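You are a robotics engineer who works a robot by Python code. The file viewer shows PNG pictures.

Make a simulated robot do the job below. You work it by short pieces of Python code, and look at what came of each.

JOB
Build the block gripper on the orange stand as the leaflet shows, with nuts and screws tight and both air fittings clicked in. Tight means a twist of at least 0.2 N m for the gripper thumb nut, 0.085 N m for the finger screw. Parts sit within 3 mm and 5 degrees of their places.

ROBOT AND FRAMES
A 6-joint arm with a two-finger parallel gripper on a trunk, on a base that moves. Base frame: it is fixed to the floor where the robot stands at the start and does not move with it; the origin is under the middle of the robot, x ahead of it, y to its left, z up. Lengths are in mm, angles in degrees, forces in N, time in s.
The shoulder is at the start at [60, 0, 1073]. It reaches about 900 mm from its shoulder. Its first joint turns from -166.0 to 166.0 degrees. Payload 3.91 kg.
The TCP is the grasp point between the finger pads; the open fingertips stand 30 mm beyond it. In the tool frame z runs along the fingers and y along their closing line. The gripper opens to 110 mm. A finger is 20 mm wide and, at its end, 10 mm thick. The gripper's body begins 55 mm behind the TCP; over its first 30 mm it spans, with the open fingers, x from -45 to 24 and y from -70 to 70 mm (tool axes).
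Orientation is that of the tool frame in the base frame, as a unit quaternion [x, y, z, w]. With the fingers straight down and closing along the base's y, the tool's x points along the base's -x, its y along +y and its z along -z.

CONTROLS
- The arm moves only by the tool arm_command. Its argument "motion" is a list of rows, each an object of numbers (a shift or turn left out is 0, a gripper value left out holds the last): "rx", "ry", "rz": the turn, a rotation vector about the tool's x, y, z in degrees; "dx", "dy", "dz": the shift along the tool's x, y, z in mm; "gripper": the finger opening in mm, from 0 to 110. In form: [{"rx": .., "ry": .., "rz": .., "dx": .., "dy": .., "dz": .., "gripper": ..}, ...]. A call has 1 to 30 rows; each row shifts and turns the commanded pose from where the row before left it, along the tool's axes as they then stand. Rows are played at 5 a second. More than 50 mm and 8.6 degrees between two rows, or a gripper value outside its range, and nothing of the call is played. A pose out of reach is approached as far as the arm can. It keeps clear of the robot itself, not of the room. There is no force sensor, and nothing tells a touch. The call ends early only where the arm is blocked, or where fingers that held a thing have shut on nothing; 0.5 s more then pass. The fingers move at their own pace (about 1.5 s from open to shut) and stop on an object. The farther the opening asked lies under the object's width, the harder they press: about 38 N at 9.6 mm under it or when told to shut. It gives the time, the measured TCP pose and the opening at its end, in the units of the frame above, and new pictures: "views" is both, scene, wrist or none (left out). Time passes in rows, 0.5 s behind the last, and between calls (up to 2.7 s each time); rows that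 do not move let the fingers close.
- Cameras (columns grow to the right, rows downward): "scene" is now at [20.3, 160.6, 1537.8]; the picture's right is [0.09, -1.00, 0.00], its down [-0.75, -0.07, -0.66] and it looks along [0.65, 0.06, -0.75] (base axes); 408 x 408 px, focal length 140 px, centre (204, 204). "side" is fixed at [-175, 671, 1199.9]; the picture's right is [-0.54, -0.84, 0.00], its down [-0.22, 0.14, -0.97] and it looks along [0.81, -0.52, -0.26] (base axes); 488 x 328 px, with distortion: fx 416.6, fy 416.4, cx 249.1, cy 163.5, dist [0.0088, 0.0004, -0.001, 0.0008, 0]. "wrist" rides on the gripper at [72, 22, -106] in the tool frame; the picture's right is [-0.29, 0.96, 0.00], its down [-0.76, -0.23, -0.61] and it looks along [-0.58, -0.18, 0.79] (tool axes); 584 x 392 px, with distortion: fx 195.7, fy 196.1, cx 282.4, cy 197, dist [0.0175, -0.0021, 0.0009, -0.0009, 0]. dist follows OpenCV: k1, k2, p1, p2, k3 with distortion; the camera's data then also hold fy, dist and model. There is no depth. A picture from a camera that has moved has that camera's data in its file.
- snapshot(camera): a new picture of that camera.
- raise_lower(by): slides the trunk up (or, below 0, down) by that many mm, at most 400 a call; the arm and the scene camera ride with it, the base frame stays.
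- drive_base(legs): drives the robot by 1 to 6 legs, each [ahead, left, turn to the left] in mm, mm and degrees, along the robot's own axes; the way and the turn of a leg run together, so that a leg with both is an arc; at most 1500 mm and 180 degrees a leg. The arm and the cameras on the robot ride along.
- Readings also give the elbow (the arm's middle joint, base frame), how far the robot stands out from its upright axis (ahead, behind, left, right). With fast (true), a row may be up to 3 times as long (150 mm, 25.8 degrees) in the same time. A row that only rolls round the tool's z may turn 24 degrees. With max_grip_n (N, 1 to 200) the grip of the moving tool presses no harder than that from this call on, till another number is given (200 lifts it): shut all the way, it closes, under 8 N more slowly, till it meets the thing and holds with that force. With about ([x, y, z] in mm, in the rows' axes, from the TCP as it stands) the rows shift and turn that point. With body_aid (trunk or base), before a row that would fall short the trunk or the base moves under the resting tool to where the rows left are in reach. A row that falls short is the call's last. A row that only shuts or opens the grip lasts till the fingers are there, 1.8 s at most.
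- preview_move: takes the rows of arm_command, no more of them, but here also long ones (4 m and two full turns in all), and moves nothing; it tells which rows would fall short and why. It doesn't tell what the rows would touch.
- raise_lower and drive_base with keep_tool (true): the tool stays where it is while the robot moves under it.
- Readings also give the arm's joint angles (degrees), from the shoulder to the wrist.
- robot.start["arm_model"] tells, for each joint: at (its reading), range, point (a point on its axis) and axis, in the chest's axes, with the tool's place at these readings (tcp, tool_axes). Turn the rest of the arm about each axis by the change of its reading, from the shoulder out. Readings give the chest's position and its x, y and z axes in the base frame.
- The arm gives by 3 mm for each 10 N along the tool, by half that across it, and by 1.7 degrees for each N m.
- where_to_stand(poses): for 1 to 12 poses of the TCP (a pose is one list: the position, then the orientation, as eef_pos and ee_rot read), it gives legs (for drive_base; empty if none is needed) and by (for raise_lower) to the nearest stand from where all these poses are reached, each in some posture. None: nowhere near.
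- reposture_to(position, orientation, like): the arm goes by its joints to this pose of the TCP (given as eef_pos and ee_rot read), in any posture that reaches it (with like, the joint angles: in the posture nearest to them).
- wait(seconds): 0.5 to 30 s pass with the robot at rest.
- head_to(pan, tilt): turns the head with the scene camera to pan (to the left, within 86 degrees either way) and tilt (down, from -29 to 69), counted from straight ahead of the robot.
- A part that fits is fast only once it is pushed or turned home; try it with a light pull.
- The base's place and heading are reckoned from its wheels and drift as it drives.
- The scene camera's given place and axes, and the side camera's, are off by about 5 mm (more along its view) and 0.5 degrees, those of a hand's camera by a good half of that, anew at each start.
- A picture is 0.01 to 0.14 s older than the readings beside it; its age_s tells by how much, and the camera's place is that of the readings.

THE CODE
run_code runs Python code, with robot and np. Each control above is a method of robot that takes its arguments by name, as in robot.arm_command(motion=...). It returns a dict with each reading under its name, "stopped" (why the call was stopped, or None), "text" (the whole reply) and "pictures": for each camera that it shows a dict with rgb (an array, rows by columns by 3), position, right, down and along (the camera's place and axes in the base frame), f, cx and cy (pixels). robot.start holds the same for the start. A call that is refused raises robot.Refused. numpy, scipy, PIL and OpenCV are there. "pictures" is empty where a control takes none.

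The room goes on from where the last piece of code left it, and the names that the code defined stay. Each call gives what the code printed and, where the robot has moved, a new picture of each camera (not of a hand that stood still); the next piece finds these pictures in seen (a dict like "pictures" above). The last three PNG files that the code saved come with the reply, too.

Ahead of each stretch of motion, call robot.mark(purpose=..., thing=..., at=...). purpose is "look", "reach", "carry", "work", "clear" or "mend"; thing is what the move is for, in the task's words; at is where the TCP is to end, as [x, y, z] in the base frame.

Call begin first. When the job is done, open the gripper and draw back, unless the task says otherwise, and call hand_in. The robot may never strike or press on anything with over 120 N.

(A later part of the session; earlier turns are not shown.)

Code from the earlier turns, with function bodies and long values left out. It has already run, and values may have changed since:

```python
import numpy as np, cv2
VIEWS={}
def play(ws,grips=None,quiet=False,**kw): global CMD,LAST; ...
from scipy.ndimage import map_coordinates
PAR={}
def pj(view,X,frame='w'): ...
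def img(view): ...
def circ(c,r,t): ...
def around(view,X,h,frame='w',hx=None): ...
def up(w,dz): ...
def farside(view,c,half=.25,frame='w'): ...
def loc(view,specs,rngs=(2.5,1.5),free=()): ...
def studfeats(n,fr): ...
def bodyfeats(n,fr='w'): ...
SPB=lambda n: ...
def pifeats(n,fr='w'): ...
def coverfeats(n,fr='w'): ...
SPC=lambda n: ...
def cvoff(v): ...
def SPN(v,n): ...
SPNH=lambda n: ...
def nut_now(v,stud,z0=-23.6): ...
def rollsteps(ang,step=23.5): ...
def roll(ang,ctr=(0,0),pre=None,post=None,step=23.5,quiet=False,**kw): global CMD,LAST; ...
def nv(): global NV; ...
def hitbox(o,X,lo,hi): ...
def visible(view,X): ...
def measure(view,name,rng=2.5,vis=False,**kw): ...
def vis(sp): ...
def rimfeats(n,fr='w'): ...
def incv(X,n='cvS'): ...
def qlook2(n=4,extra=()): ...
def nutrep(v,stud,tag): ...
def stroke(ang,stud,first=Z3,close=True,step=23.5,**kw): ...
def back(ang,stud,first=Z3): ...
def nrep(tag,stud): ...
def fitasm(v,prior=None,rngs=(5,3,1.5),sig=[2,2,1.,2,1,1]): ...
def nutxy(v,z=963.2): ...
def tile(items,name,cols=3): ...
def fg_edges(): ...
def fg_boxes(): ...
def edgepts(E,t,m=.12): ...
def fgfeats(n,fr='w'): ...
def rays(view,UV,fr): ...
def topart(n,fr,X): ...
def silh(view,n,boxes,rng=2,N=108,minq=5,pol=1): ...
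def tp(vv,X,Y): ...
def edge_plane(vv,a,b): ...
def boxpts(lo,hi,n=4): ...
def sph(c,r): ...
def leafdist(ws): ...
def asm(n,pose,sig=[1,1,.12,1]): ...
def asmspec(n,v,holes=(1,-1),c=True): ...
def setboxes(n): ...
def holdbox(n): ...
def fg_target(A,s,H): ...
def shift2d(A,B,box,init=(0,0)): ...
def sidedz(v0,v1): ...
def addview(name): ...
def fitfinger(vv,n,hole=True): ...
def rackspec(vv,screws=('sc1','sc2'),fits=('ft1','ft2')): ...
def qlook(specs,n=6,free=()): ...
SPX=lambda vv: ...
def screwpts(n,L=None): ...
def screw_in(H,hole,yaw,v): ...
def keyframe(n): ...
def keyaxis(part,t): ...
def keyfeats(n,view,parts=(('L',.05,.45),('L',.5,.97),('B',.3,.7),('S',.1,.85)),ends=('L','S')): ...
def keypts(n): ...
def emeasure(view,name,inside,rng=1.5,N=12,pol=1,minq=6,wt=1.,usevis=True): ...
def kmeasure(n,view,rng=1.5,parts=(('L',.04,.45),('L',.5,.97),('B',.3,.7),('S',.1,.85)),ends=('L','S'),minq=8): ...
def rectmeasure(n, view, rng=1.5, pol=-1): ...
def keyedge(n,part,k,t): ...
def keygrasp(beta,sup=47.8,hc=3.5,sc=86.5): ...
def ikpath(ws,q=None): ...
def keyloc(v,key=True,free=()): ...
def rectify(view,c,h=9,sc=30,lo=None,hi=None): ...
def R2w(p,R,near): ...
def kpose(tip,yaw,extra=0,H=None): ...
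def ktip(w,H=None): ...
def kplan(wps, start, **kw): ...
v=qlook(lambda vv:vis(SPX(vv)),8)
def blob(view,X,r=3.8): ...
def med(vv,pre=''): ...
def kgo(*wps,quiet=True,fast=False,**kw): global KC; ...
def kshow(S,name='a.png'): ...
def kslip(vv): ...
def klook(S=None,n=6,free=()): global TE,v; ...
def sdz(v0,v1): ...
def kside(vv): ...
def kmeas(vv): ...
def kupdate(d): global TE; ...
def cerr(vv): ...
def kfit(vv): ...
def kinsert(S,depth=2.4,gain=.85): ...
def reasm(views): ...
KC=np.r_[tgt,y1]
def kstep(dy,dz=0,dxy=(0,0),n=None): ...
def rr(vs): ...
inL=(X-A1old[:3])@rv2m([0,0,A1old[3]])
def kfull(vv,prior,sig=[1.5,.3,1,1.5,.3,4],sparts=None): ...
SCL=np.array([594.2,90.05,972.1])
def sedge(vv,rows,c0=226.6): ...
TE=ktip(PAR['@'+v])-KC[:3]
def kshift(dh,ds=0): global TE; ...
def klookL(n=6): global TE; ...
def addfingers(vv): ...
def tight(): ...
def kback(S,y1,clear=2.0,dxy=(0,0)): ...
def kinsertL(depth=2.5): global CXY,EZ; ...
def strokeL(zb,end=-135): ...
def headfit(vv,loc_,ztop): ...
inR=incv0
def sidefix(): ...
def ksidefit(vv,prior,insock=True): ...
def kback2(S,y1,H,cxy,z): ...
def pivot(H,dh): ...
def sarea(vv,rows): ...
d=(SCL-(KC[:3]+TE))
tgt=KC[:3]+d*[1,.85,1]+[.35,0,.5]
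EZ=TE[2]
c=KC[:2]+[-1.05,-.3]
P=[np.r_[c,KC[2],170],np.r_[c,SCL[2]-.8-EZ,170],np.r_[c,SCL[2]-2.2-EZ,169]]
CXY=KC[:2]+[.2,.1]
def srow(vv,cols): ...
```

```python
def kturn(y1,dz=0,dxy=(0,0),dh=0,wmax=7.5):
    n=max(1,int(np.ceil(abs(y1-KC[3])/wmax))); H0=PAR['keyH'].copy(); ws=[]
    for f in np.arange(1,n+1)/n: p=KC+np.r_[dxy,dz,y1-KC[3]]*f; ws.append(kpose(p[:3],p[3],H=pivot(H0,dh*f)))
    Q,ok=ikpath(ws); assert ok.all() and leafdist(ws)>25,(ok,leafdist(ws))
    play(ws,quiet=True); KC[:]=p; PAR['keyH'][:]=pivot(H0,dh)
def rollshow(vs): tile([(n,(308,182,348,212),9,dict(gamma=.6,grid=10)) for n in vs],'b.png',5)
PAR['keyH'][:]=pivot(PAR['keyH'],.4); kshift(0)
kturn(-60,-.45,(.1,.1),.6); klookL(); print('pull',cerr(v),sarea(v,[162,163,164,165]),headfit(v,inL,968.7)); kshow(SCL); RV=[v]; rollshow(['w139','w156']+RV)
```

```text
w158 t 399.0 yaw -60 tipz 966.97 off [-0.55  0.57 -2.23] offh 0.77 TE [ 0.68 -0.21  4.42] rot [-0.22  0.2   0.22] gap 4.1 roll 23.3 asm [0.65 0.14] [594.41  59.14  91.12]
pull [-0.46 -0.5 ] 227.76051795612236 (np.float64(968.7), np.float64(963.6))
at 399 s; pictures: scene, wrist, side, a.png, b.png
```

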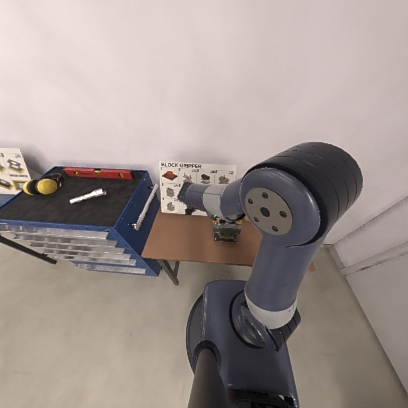

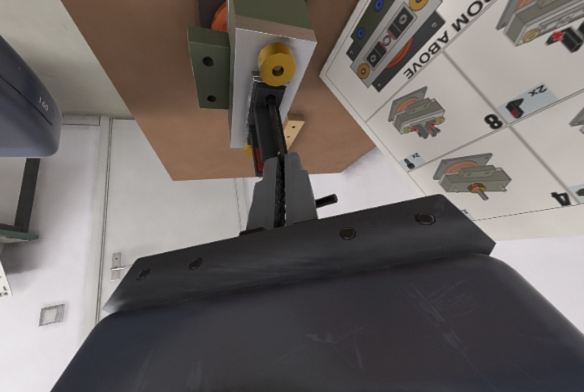

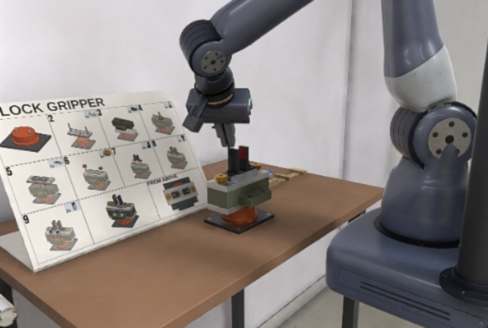

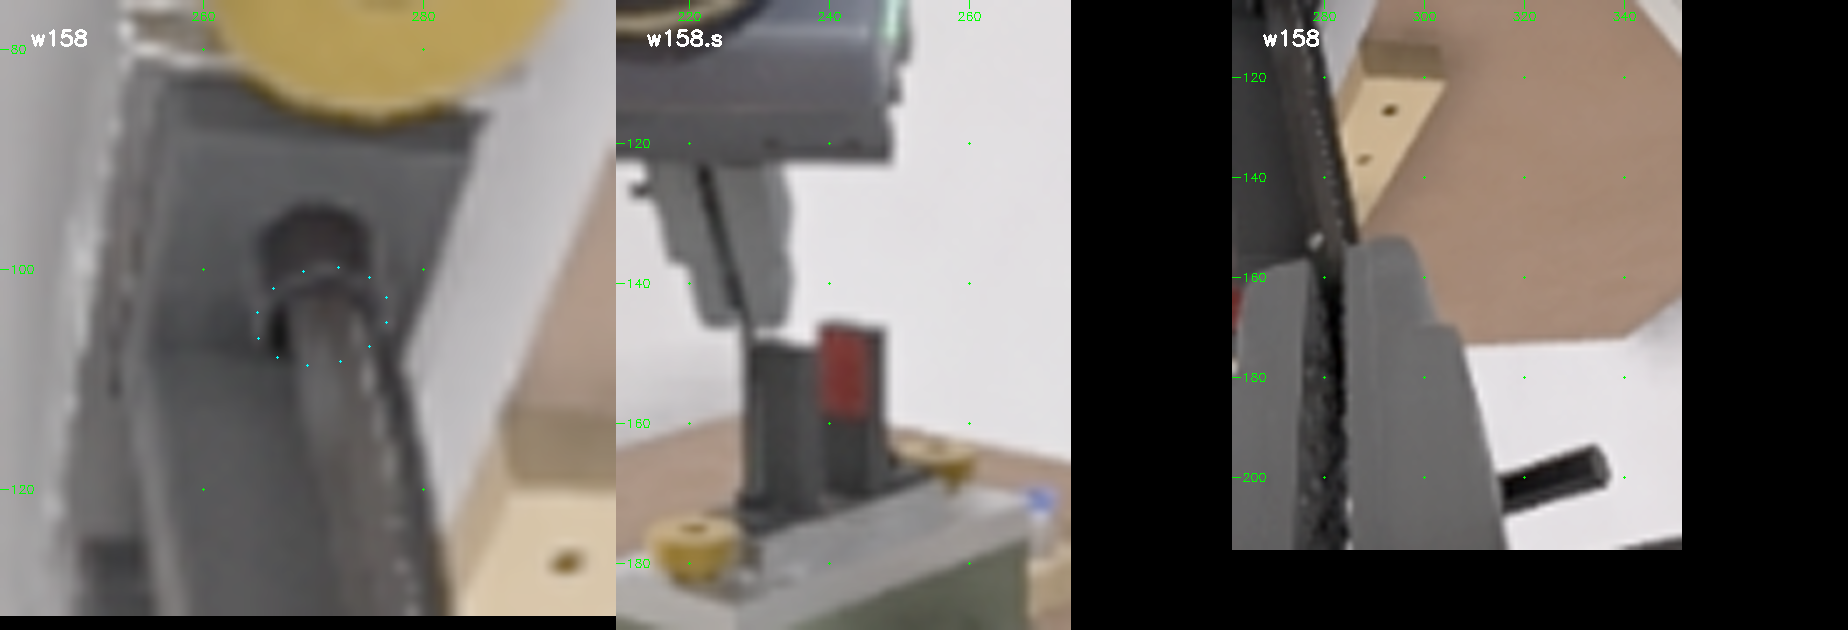

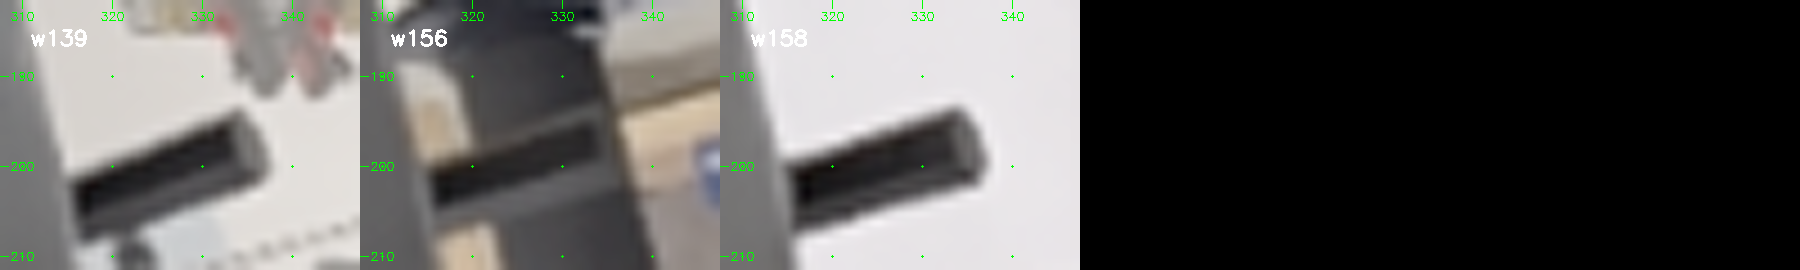

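```python
def legsig(vv):
    I=img(vv).astype(float).mean(2); x=np.arange(327,334.); return map_coordinates(I,[203.2-(x-330)*.27-.9,x],order=1).mean()
print([round(legsig(n)) for n in('w153','w156','w157','w158')])
for y in(-82,-102,-122,-142):
    kturn(y,-.06,(0,-.1),.08); klookL(5); RV.append(v); print('  pull',cerr(v),'leg',round(legsig(v)))
    if VIEWS[v]['ang'][2]>.75 or legsig(v)>75: break
rollshow(RV); kshow(SCL); print(headfit(v,inL,968.5))
```

```text
[26, 49, 69, 34]
w159 t 399.9 yaw -82 tipz 966.95 off [-0.09  0.56 -2.25] offh 0.57 TE [ 1.44 -0.11  4.46] rot [0.25 0.11 0.47] gap 4.1 roll 23.0 asm [0.52 0.18] [594.68  59.15  91.07]
  pull [-0.25  0.56] leg 33
w160 t 400.8 yaw -102 tipz 967.30 off [ 0.17  0.69 -1.9 ] offh 0.71 TE [ 1.64 -0.49  4.87] rot [0.17 0.21 0.27] gap 4.1 roll 23.2 asm [0.5  0.15] [594.71  58.54  91.23]
  pull [-0.48  0.39] leg 34
w161 t 401.6 yaw -122 tipz 967.36 off [ 0.74  0.89 -1.84] offh 1.14 TE [ 1.79 -0.25  4.99] rot [0.34 0.26 0.61] gap 4.1 roll 23.1 asm [0.57 0.13] [594.3   58.48  91.25]
  pull [-0.6   0.76] leg 31
w162 t 402.6 yaw -142 tipz 966.81 off [ 1.01  0.77 -2.39] offh 1.27 TE [ 1.85 -0.15  4.5 ] rot [-0.19  0.17  0.32] gap 4.1 roll 21.0 asm [0.6  0.14] [594.22  58.6   91.47]
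  pull [-0.38 -0.43] leg 23
(np.float64(968.35), np.float64(962.6))
at 403 s; pictures: scene, wrist, side, b.png, a.png
```

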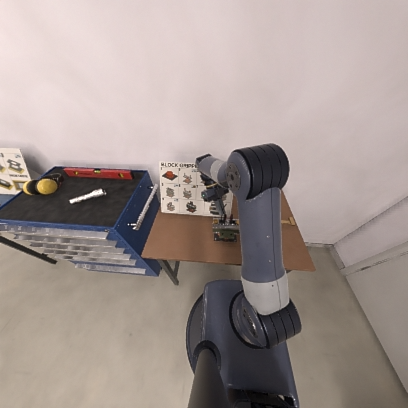

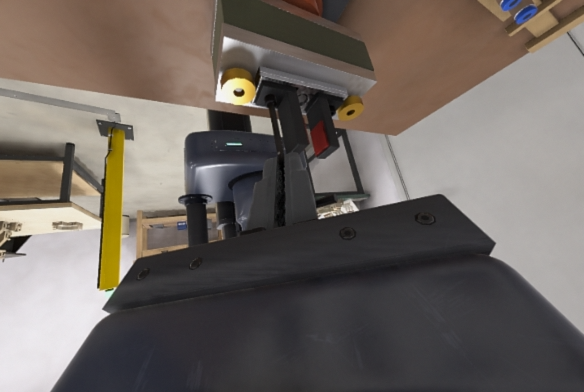

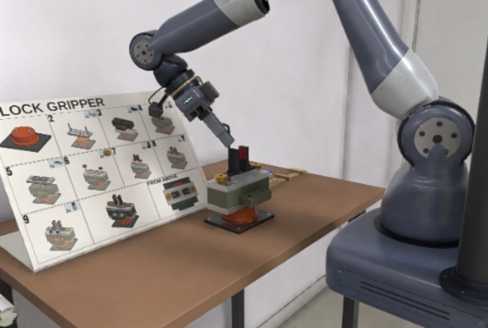

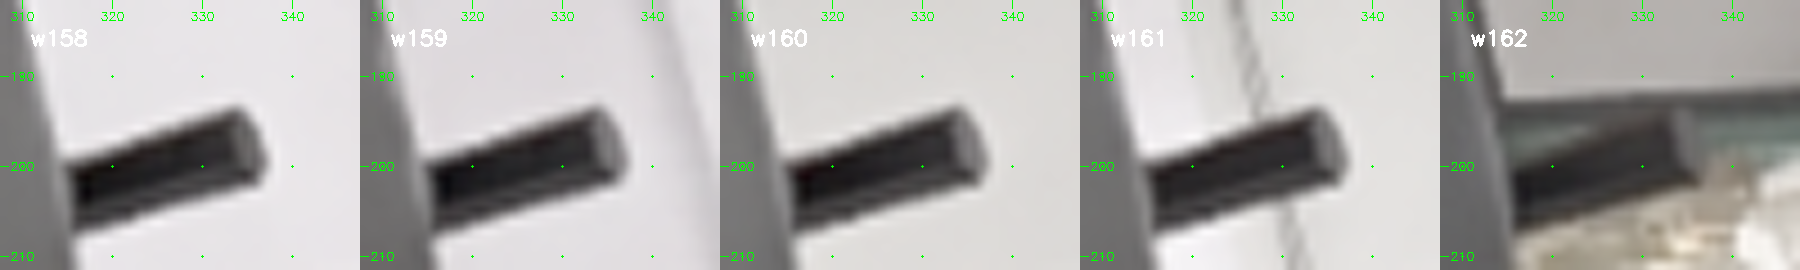

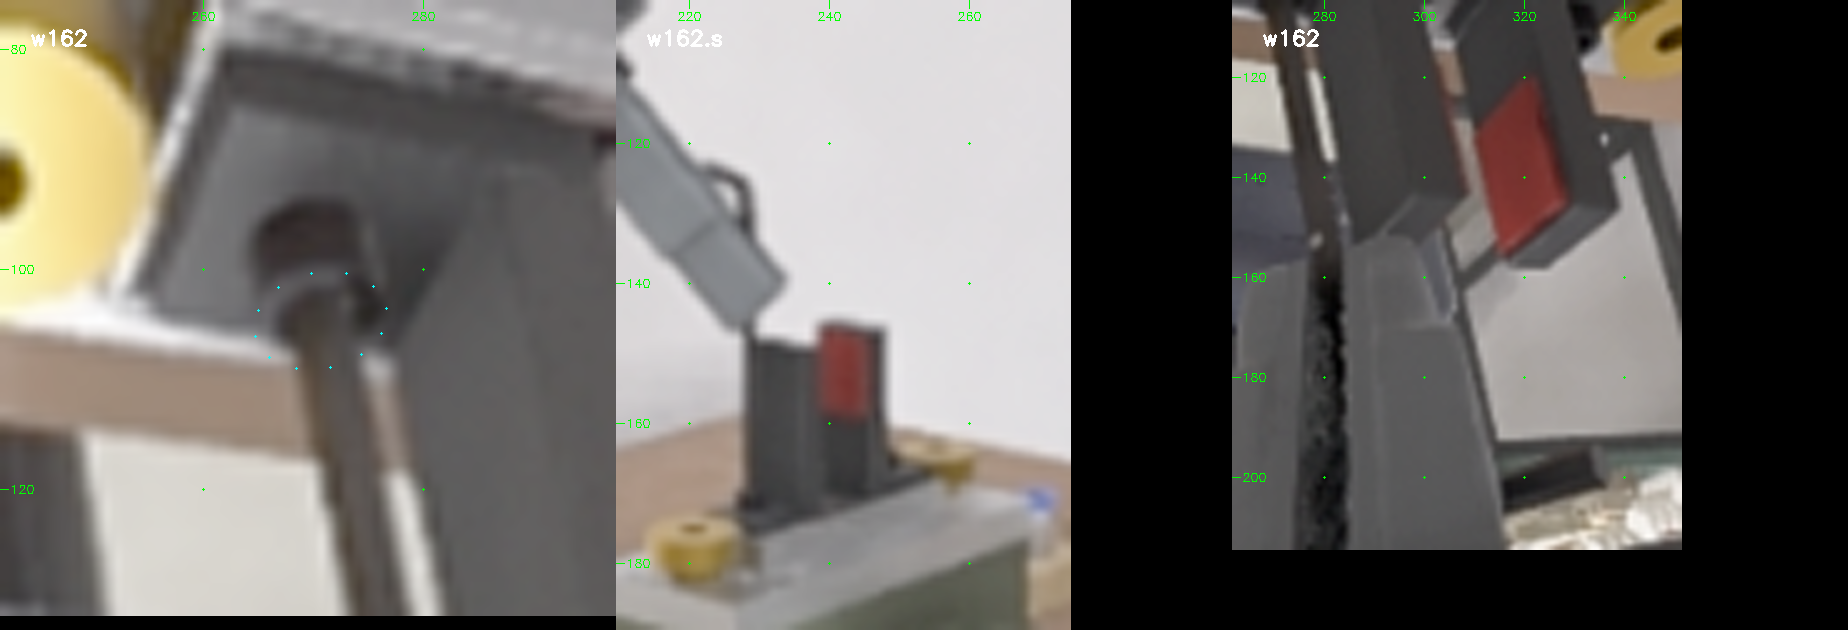

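```python
Hs=ksidefit(v,pivot(PAR['keyH'],-1.1)); H=pivot(PAR['keyH'],-.9); H[3]=Hs[3]; print(H,PAR['keyH'])
zin=ktip(PAR['@'+v],H)[2]; print(zin); SCL[2]=zin+2.8
kback2(SCL,-17,H,[592.2,91.2],SCL[2]+1.9-2.8); klookL(10); vh=v
print(headfit(v,inL,968.2),headfit(v,inR,968.2),sarea(v,[162,163,164,165])); kshow(SCL)
tile([(v,around(v,SCL,13),26,dict(gamma=.4,grid=5)),(v,around(v,SCL,13),26,dict(gamma=.4,grid=5,extra=np.vstack([pj(v,keypts('keyH'),'t'),pj(v,circ(np.r_[SCL[:2],968.2],2.75,np.arange(24)/24))]))),(v+'.s',(220,160,236,178),30,dict(gamma=.6,grid=2))],'c.png',3)
```

```text
keyHn [38.45 -0.15 72.78 39.04 -0.45 21.48] +- [0.52 0.05 0.54 0.17 0.05 1.92]
w162.s {'keyHn.L1_0.08_0.20': -0.02, 'keyHn.L1_0.30_0.47': 0.08, 'keyHn.L4_0.57_0.60': 0.08, 'keyHn.L1_0.57_0.60': 0.18, 'keyHn.L4_0.92_0.99': -0.02, 'keyHn.B4_0.15_0.85': 0.07, 'keyHn.B1_0.15_0.85': -0.01}
w162 {}
tip [593.43  90.1  966.05] socket [593.25  89.97 969.2 ]
[38.07 -0.15 72.1  39.04 -0.45 21.96] [38.78 -0.15 71.54 38.67 -0.45 21.96]
966.8225637800251
15 True 71.28072741631034 [2.89 3.7  0.   5.08 4.69 8.19 7.1 ]
w163 t 406.1 yaw -17 tipz 972.67 off [-0.33 -0.57  3.04] offh 0.15 TE [ 1.02 -1.53  3.94] rot [-0.33 -0.09  0.66] gap 4.1 roll 22.2 asm [0.56 0.06] [594.33  58.87  91.11]
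(np.float64(968.6), np.float64(963.4)) (np.float64(968.5), np.float64(963.0)) 228.3116743331811
at 406 s; pictures: scene, wrist, side, a.png
```

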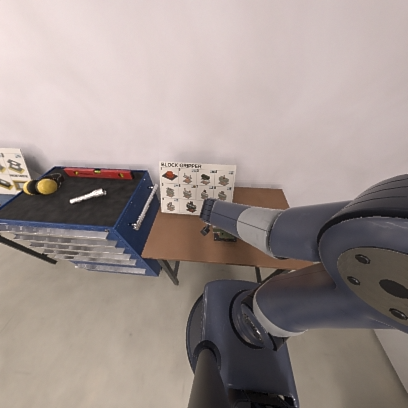

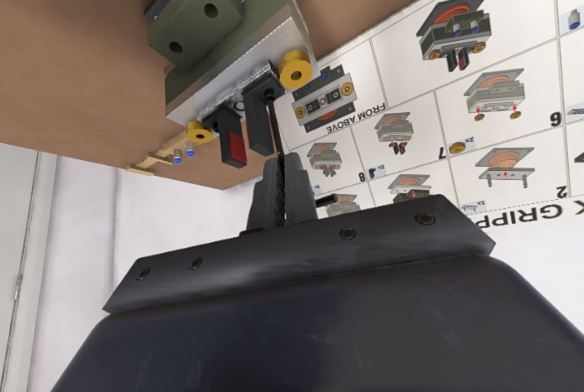

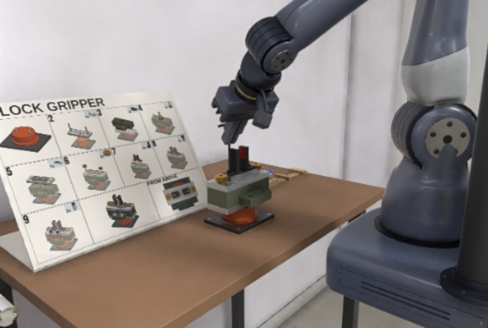

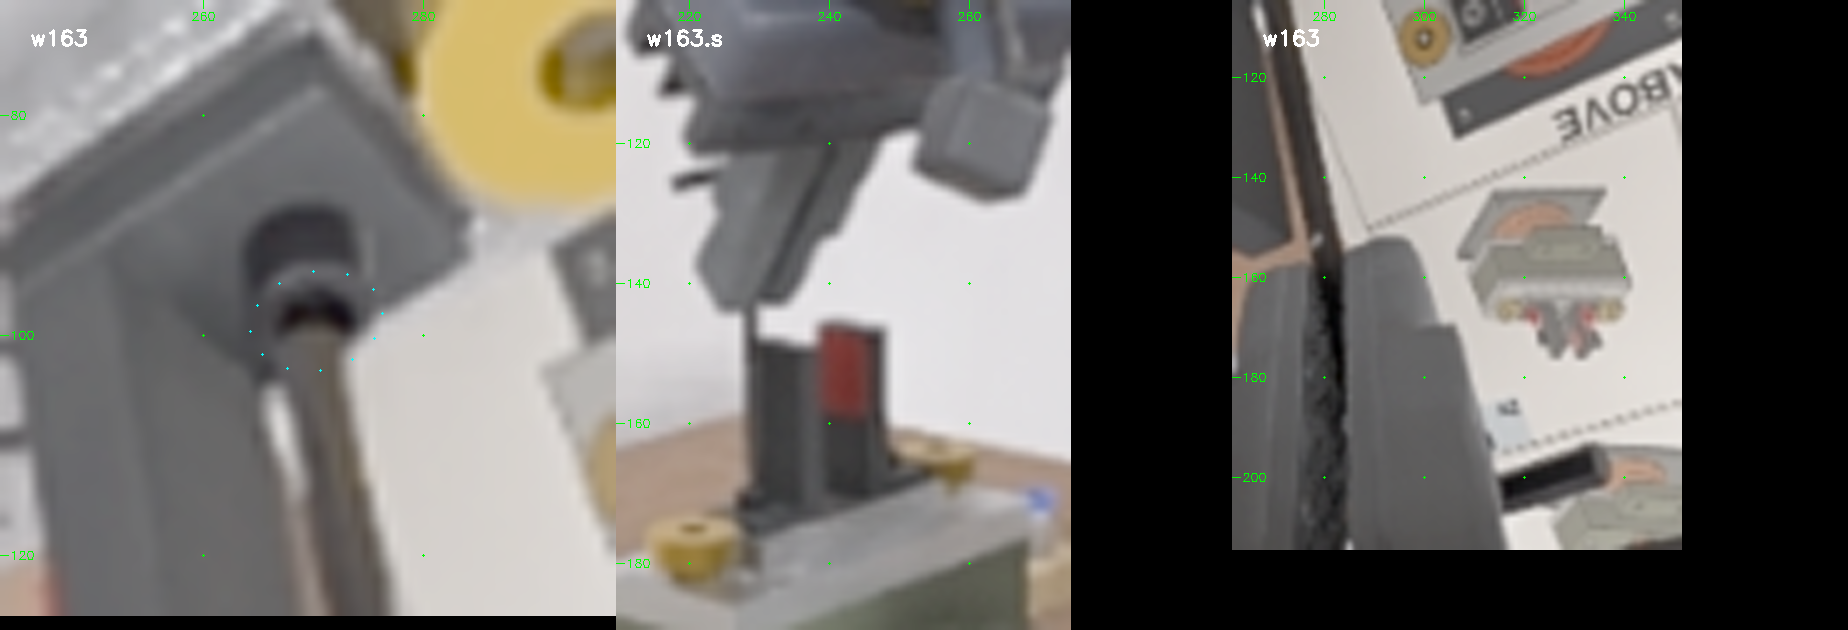

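```python
EZ=TE[2]; c=KC[:2]+[.4,.45]; y=KC[3]
P=[np.r_[c,SCL[2]+1-EZ,y],np.r_[c,SCL[2]-.7-EZ,y-.5],np.r_[c,SCL[2]-2.9-EZ,y-2]]
play([kpose(p[:3],p[3]) for p in P],quiet=True); KC[:]=P[-1]; klookL(8); print('pull',cerr(v),sarea(v,[162,163,164,165])); kshow(SCL); RV=[v]
```

```text
w164 t 407.2 yaw -19 tipz 967.32 off [ 0.83 -0.48 -2.31] offh -0.94 TE [ 1.78 -1.53  4.54] rot [-0.01 -0.26  0.28] gap 4.1 roll 26.9 asm [0.54 0.05] [594.39  59.22  91.23]
pull [ 0.58 -0.03] 227.90031766768132
at 407 s; pictures: scene, wrist, side, a.png
```

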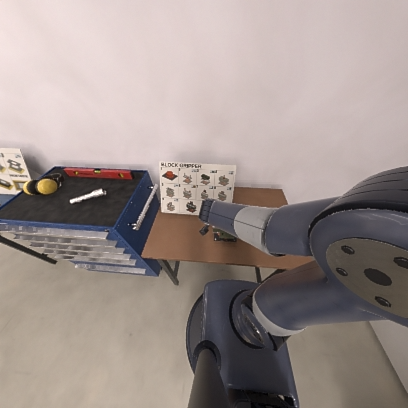

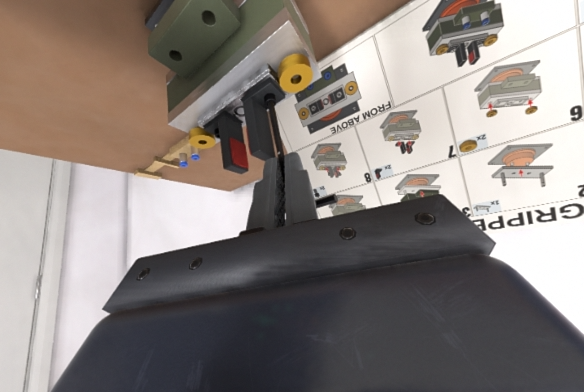

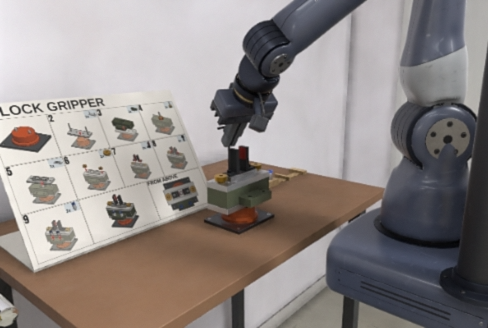

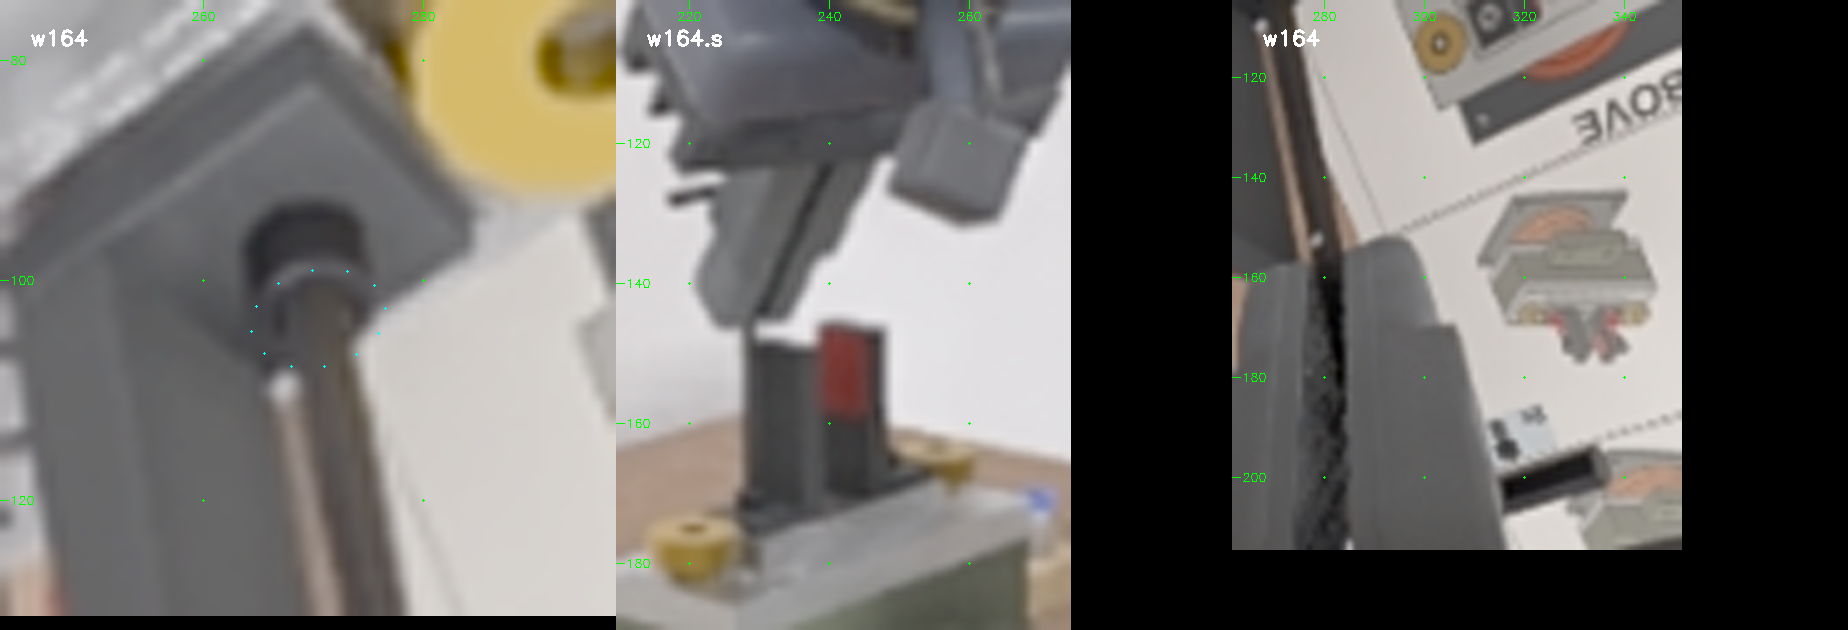

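```python
y=-19
while y>-135:
    y-=14; kturn(y,-.25 if y>-50 else -.04); klookL(5); RV.append(v); print('  pull',cerr(v),'leg',round(legsig(v)))
    if VIEWS[v]['ang'][2]>.8 or legsig(v)>60: break
rollshow(RV); kshow(SCL); print(headfit(v,inL,968.3))
```

```text
w165 t 407.9 yaw -33 tipz 967.68 off [ 0.41 -0.66 -1.94] offh -0.70 TE [ 1.62 -1.73  5.15] rot [-0.46 -0.3   0.54] gap 4.1 roll 24.3 asm [0.57 0.08] [594.59  59.2   91.12]
  pull [ 0.68 -1.05] leg 44
w166 t 408.6 yaw -47 tipz 967.49 off [ 0.29 -0.75 -2.13] offh -0.75 TE [ 1.53 -1.92  5.21] rot [-0.31 -0.15  0.24] gap 4.1 roll 24.4 asm [0.59 0.06] [594.6   59.11  91.09]
  pull [ 0.34 -0.7 ] leg 39
w167 t 409.3 yaw -61 tipz 967.32 off [ 0.06 -0.75 -2.3 ] offh -0.68 TE [ 1.44 -1.85  5.08] rot [-0.41  0.09  0.13] gap 4.1 roll 24.4 asm [0.57 0.12] [594.76  59.17  91.12]
  pull [-0.21 -0.93] leg 30
w168 t 410.1 yaw -75 tipz 967.37 off [-0.05 -0.56 -2.25] offh -0.53 TE [ 1.32 -1.55  5.17] rot [-0.71  0.05  0.19] gap 4.1 roll 24.1 asm [0.59 0.14] [594.73  59.28  91.09]
  pull [-0.1  -1.61] leg 33
w169 t 410.7 yaw -89 tipz 967.36 off [-0.26 -0.48 -2.26] offh -0.47 TE [ 1.43 -1.87  5.2 ] rot [-0.72  0.3   0.42] gap 4.1 roll 24.7 asm [0.53 0.16] [594.96  58.88  90.93]
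  pull [-0.68 -1.63] leg 31
w170 t 411.5 yaw -103 tipz 967.36 off [-0.06 -0.31 -2.26] offh -0.31 TE [ 1.12 -2.38  5.24] rot [-0.72  0.37  0.06] gap 4.1 roll 24.7 asm [0.62 0.16] [594.67  58.21  91.33]
  pull [-0.84 -1.63] leg 35
w171 t 412.2 yaw -117 tipz 967.37 off [ 0.11 -0.13 -2.25] offh -0.07 TE [ 1.03 -2.24  5.29] rot [-0.49  0.58  0.23] gap 4.1 roll 24.8 asm [0.57 0.2 ] [594.35  58.17  91.2 ]
  pull [-1.31 -1.12] leg 32
w172 t 412.9 yaw -131 tipz 967.58 off [ 0.13  0.05 -2.04] offh 0.12 TE [ 0.8  -1.82  5.54] rot [-0.36  0.41  0.08] gap 4.1 roll 24.8 asm [0.57 0.22] [594.13  58.41  91.28]
  pull [-0.93 -0.82] leg 26
w173 t 413.6 yaw -145 tipz 967.48 off [ 0.2   0.36 -2.14] offh 0.37 TE [ 0.8  -1.39  5.48] rot [-0.15  0.29  0.14] gap 4.1 roll 25.2 asm [0.41 0.16] [594.03  58.52  91.23]
  pull [-0.65 -0.34] leg 21
(np.float64(968.05), np.float64(962.25))
at 414 s; pictures: scene, wrist, side, b.png, a.png
```

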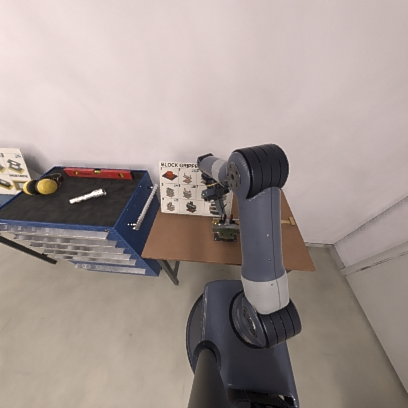

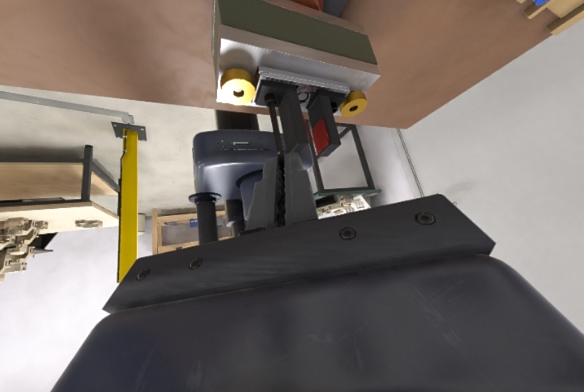

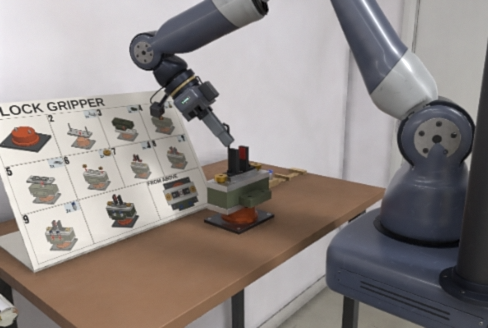

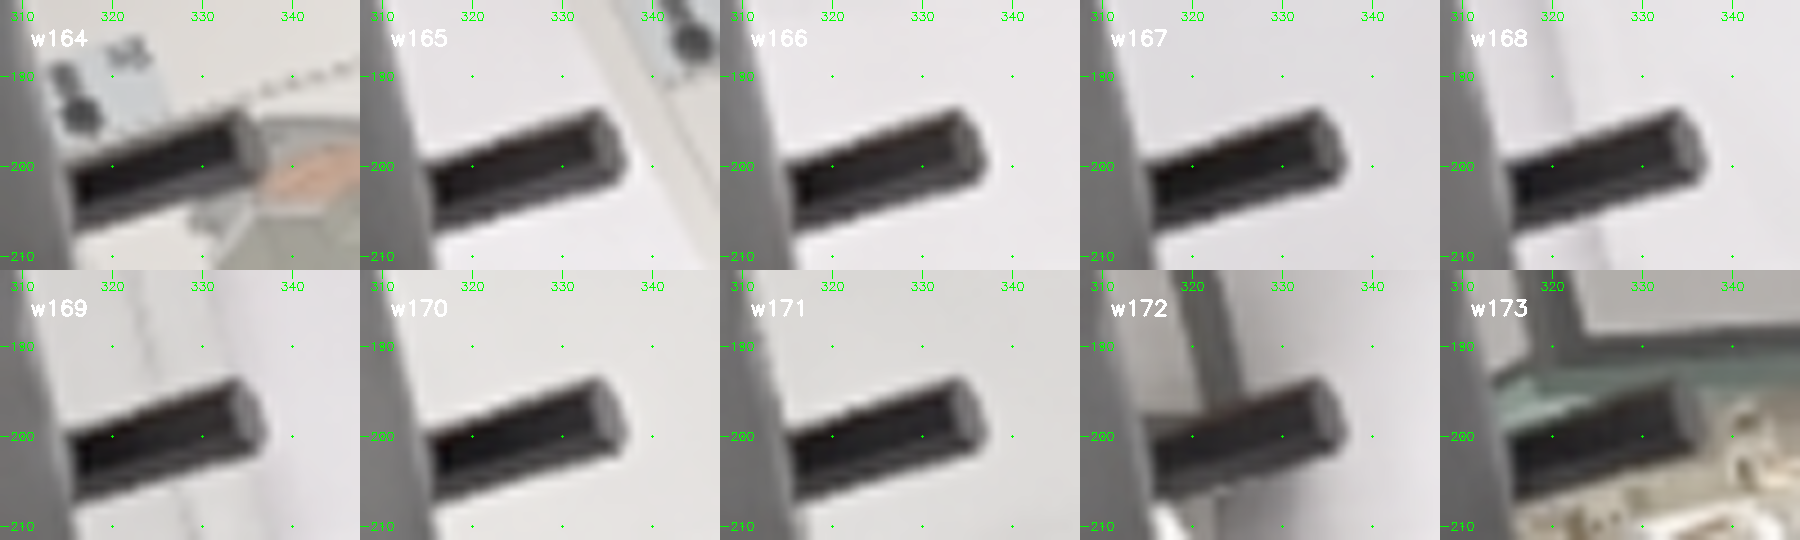

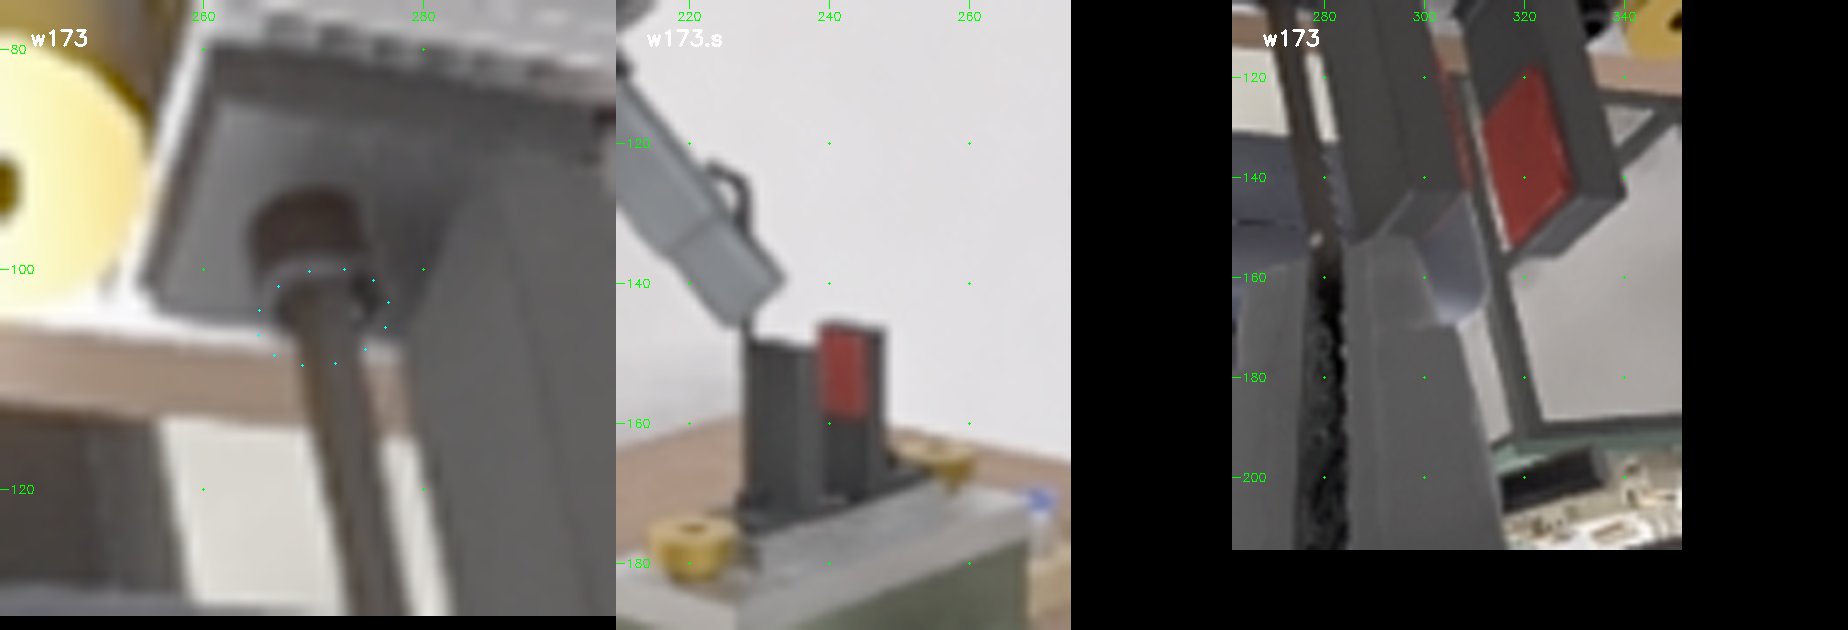

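```python
Hs=ksidefit(v,PAR['keyH']); H=PAR['keyH'].copy(); H[:3]=(H[:3]+2*Hs[:3])/3; H[3]=Hs[3]; H[5]=24; print(H)
SCL[2]=968.0
kback2(SCL,-20,H,[592.2,91.0],SCL[2]+2.3-4.8); klookL(10); vh=v
print(headfit(v,inL,968.2),headfit(v,inR,968.2),sarea(v,[162,163,164,165])); kshow(SCL)
```

```text
keyHn [38.47 -0.15 72.65 39.12 -0.45 21.42] +- [0.61 0.05 0.64 0.18 0.05 1.86]
w173.s {'keyHn.L1_0.08_0.20': -0.12, 'keyHn.L1_0.30_0.47': 0.07, 'keyHn.L4_0.56_0.59': 0.04, 'keyHn.L1_0.56_0.59': 0.07, 'keyHn.L4_0.92_0.99': 0.1, 'keyHn.B4_0.15_0.85': 0.04, 'keyHn.B1_0.15_0.85': 0.08}
w173 {}
tip [593.35  90.23 966.81] socket [593.2   89.9  969.62]
[38.33 -0.15 72.47 39.12 -0.45 24.  ]
15 True 66.02425263500324 [2.92 3.68 0.   5.16 4.76 8.   6.96]
w174 t 417.5 yaw -20 tipz 969.54 off [-0.21 -2.42  1.54] offh -0.63 TE [ 1.08 -3.03  4.04] rot [-0.21 -0.11  0.42] gap 4.1 roll 22.4 asm [0.48 0.07] [594.31  59.02  91.19]
(np.float64(968.25), np.float64(963.05)) (np.float64(968.75), np.float64(962.8)) 228.6027525591654
at 418 s; pictures: scene, wrist, side, a.png
```

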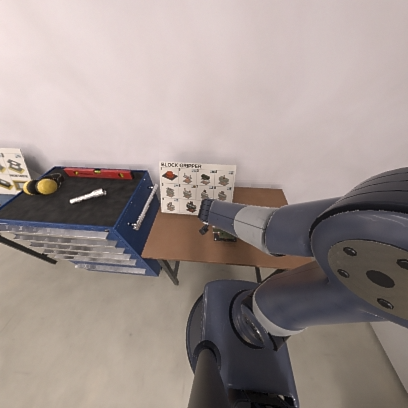

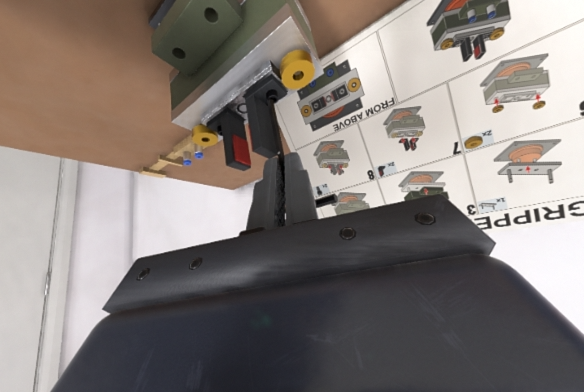

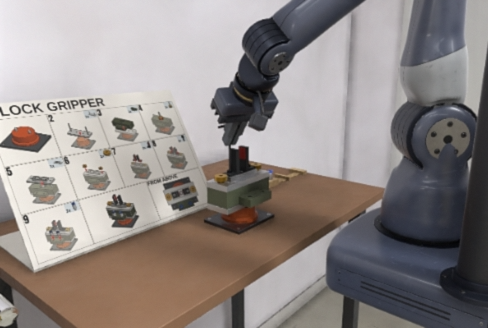

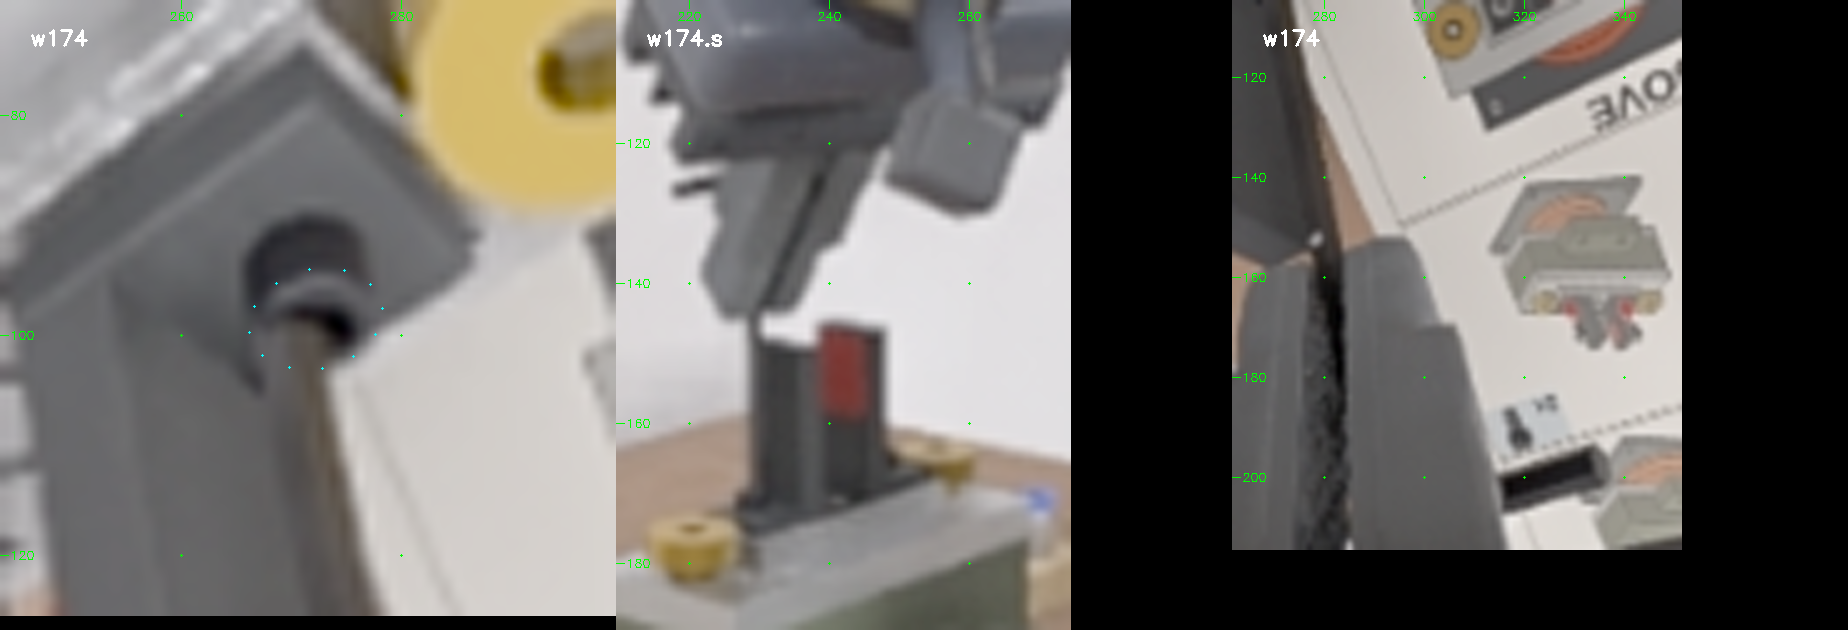

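```python
EZ=TE[2]; c=KC[:2]+[.15,1.85]; y=KC[3]
P=[np.r_[c,SCL[2]+1.1-EZ,y],np.r_[c,SCL[2]+.2-EZ,y],np.r_[c,SCL[2]-1.2-EZ,y-.5],np.r_[c,SCL[2]-3.2-EZ,y-2]]
play([kpose(p[:3],p[3]) for p in P],quiet=True); KC[:]=P[-1]; klookL(8); print('pull',cerr(v),sarea(v,[162,163,164,165])); kshow(SCL); RV=[v]
```

```text
w175 t 418.8 yaw -22 tipz 966.08 off [ 0.83 -0.59 -1.92] offh -1.00 TE [ 2.23 -2.84  5.32] rot [-0.31 -0.34  0.5 ] gap 4.1 roll 22.6 asm [0.48 0.09] [594.49  59.23  91.07]
pull [ 0.78 -0.69] 227.78481935703428
at 419 s; pictures: scene, wrist, side, a.png
```

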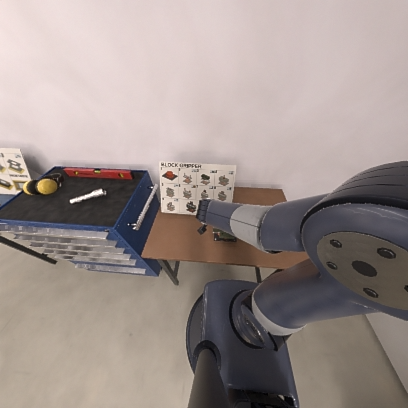

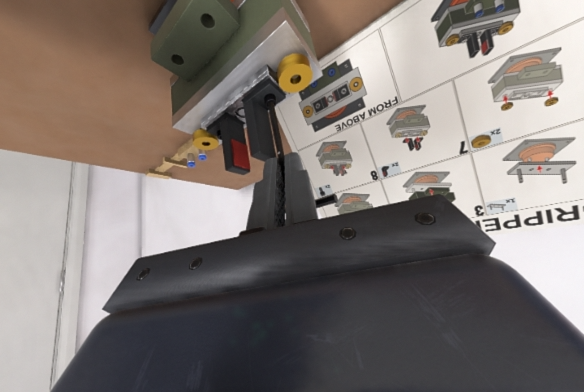

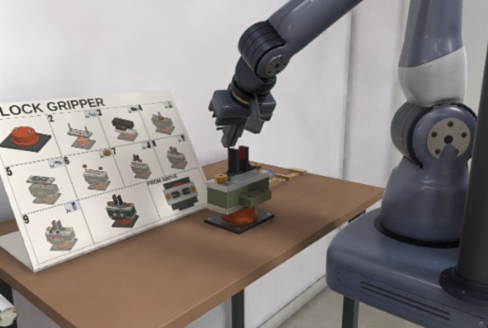

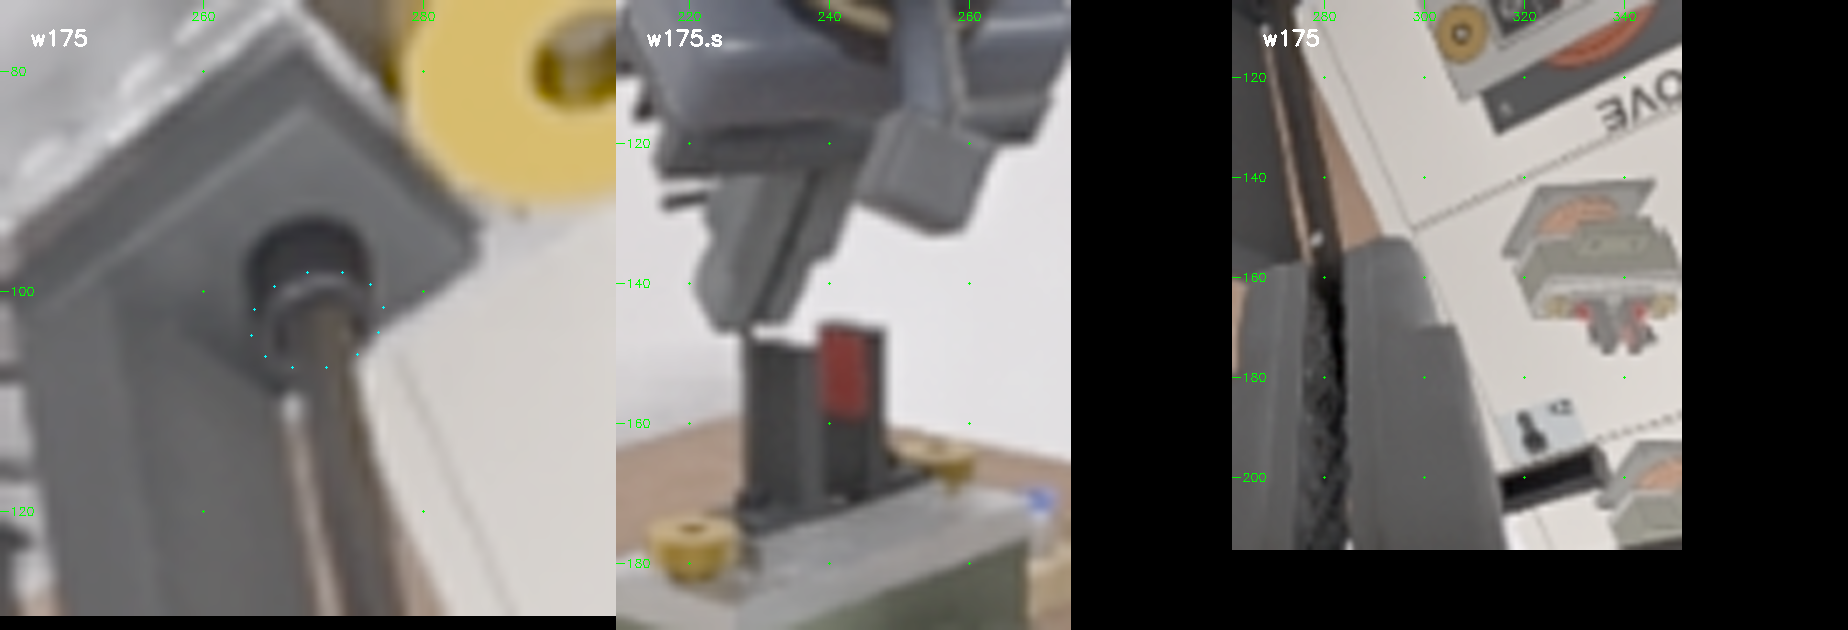

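```python
y=-22
while y>-135:
    y-=12; kturn(y,-.7 if y>-40 else -.04,(0,-.5) if y>-40 else (-.04,-.1)); klookL(5); RV.append(v); print('  pull',cerr(v),'leg',round(legsig(v)))
    if VIEWS[v]['ang'][2]>.8 or legsig(v)>60 or (y<-40 and VIEWS[v]['roll']>25): break
rollshow(RV); kshow(SCL); print(headfit(v,inL,968.))
```

```text
w176 t 419.7 yaw -34 tipz 965.42 off [ 0.73 -0.68 -2.58] offh -0.99 TE [ 2.3  -2.31  5.35] rot [-0.35 -0.47  0.35] gap 4.1 roll 22.9 asm [0.5  0.11] [594.7   59.34  91.12]
  pull [ 1.05 -0.79] leg 46
w177 t 420.4 yaw -46 tipz 965.43 off [ 0.51 -0.74 -2.57] offh -0.89 TE [ 2.15 -2.3   5.41] rot [-0.31 -0.38  0.33] gap 4.1 roll 22.9 asm [0.53 0.12] [594.65  59.32  90.99]
  pull [ 0.86 -0.71] leg 41
w178 t 421.2 yaw -58 tipz 965.63 off [ 0.19 -0.61 -2.37] offh -0.61 TE [ 2.02 -1.99  5.65] rot [-0.65 -0.2   0.47] gap 4.1 roll 22.9 asm [0.47 0.13] [594.8   59.39  90.97]
  pull [ 0.46 -1.47] leg 37
w179 t 421.9 yaw -70 tipz 965.33 off [ 0.23 -0.63 -2.67] offh -0.67 TE [ 2.2  -2.01  5.39] rot [-0.43 -0.12  0.51] gap 4.2 roll 24.8 asm [0.48 0.14] [594.8   59.29  90.8 ]
  pull [ 0.27 -0.96] leg 51
w180 t 422.7 yaw -82 tipz 965.30 off [ 0.14 -0.57 -2.7 ] offh -0.58 TE [ 2.63 -1.83  5.39] rot [-0.38 -0.18  0.68] gap 4.2 roll 26.7 asm [0.25 0.17] [594.77  59.31  89.86]
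  pull [ 0.4  -0.86] leg 68
(np.float64(967.85), np.float64(962.85))
at 423 s; pictures: scene, wrist, side, b.png, a.png
```

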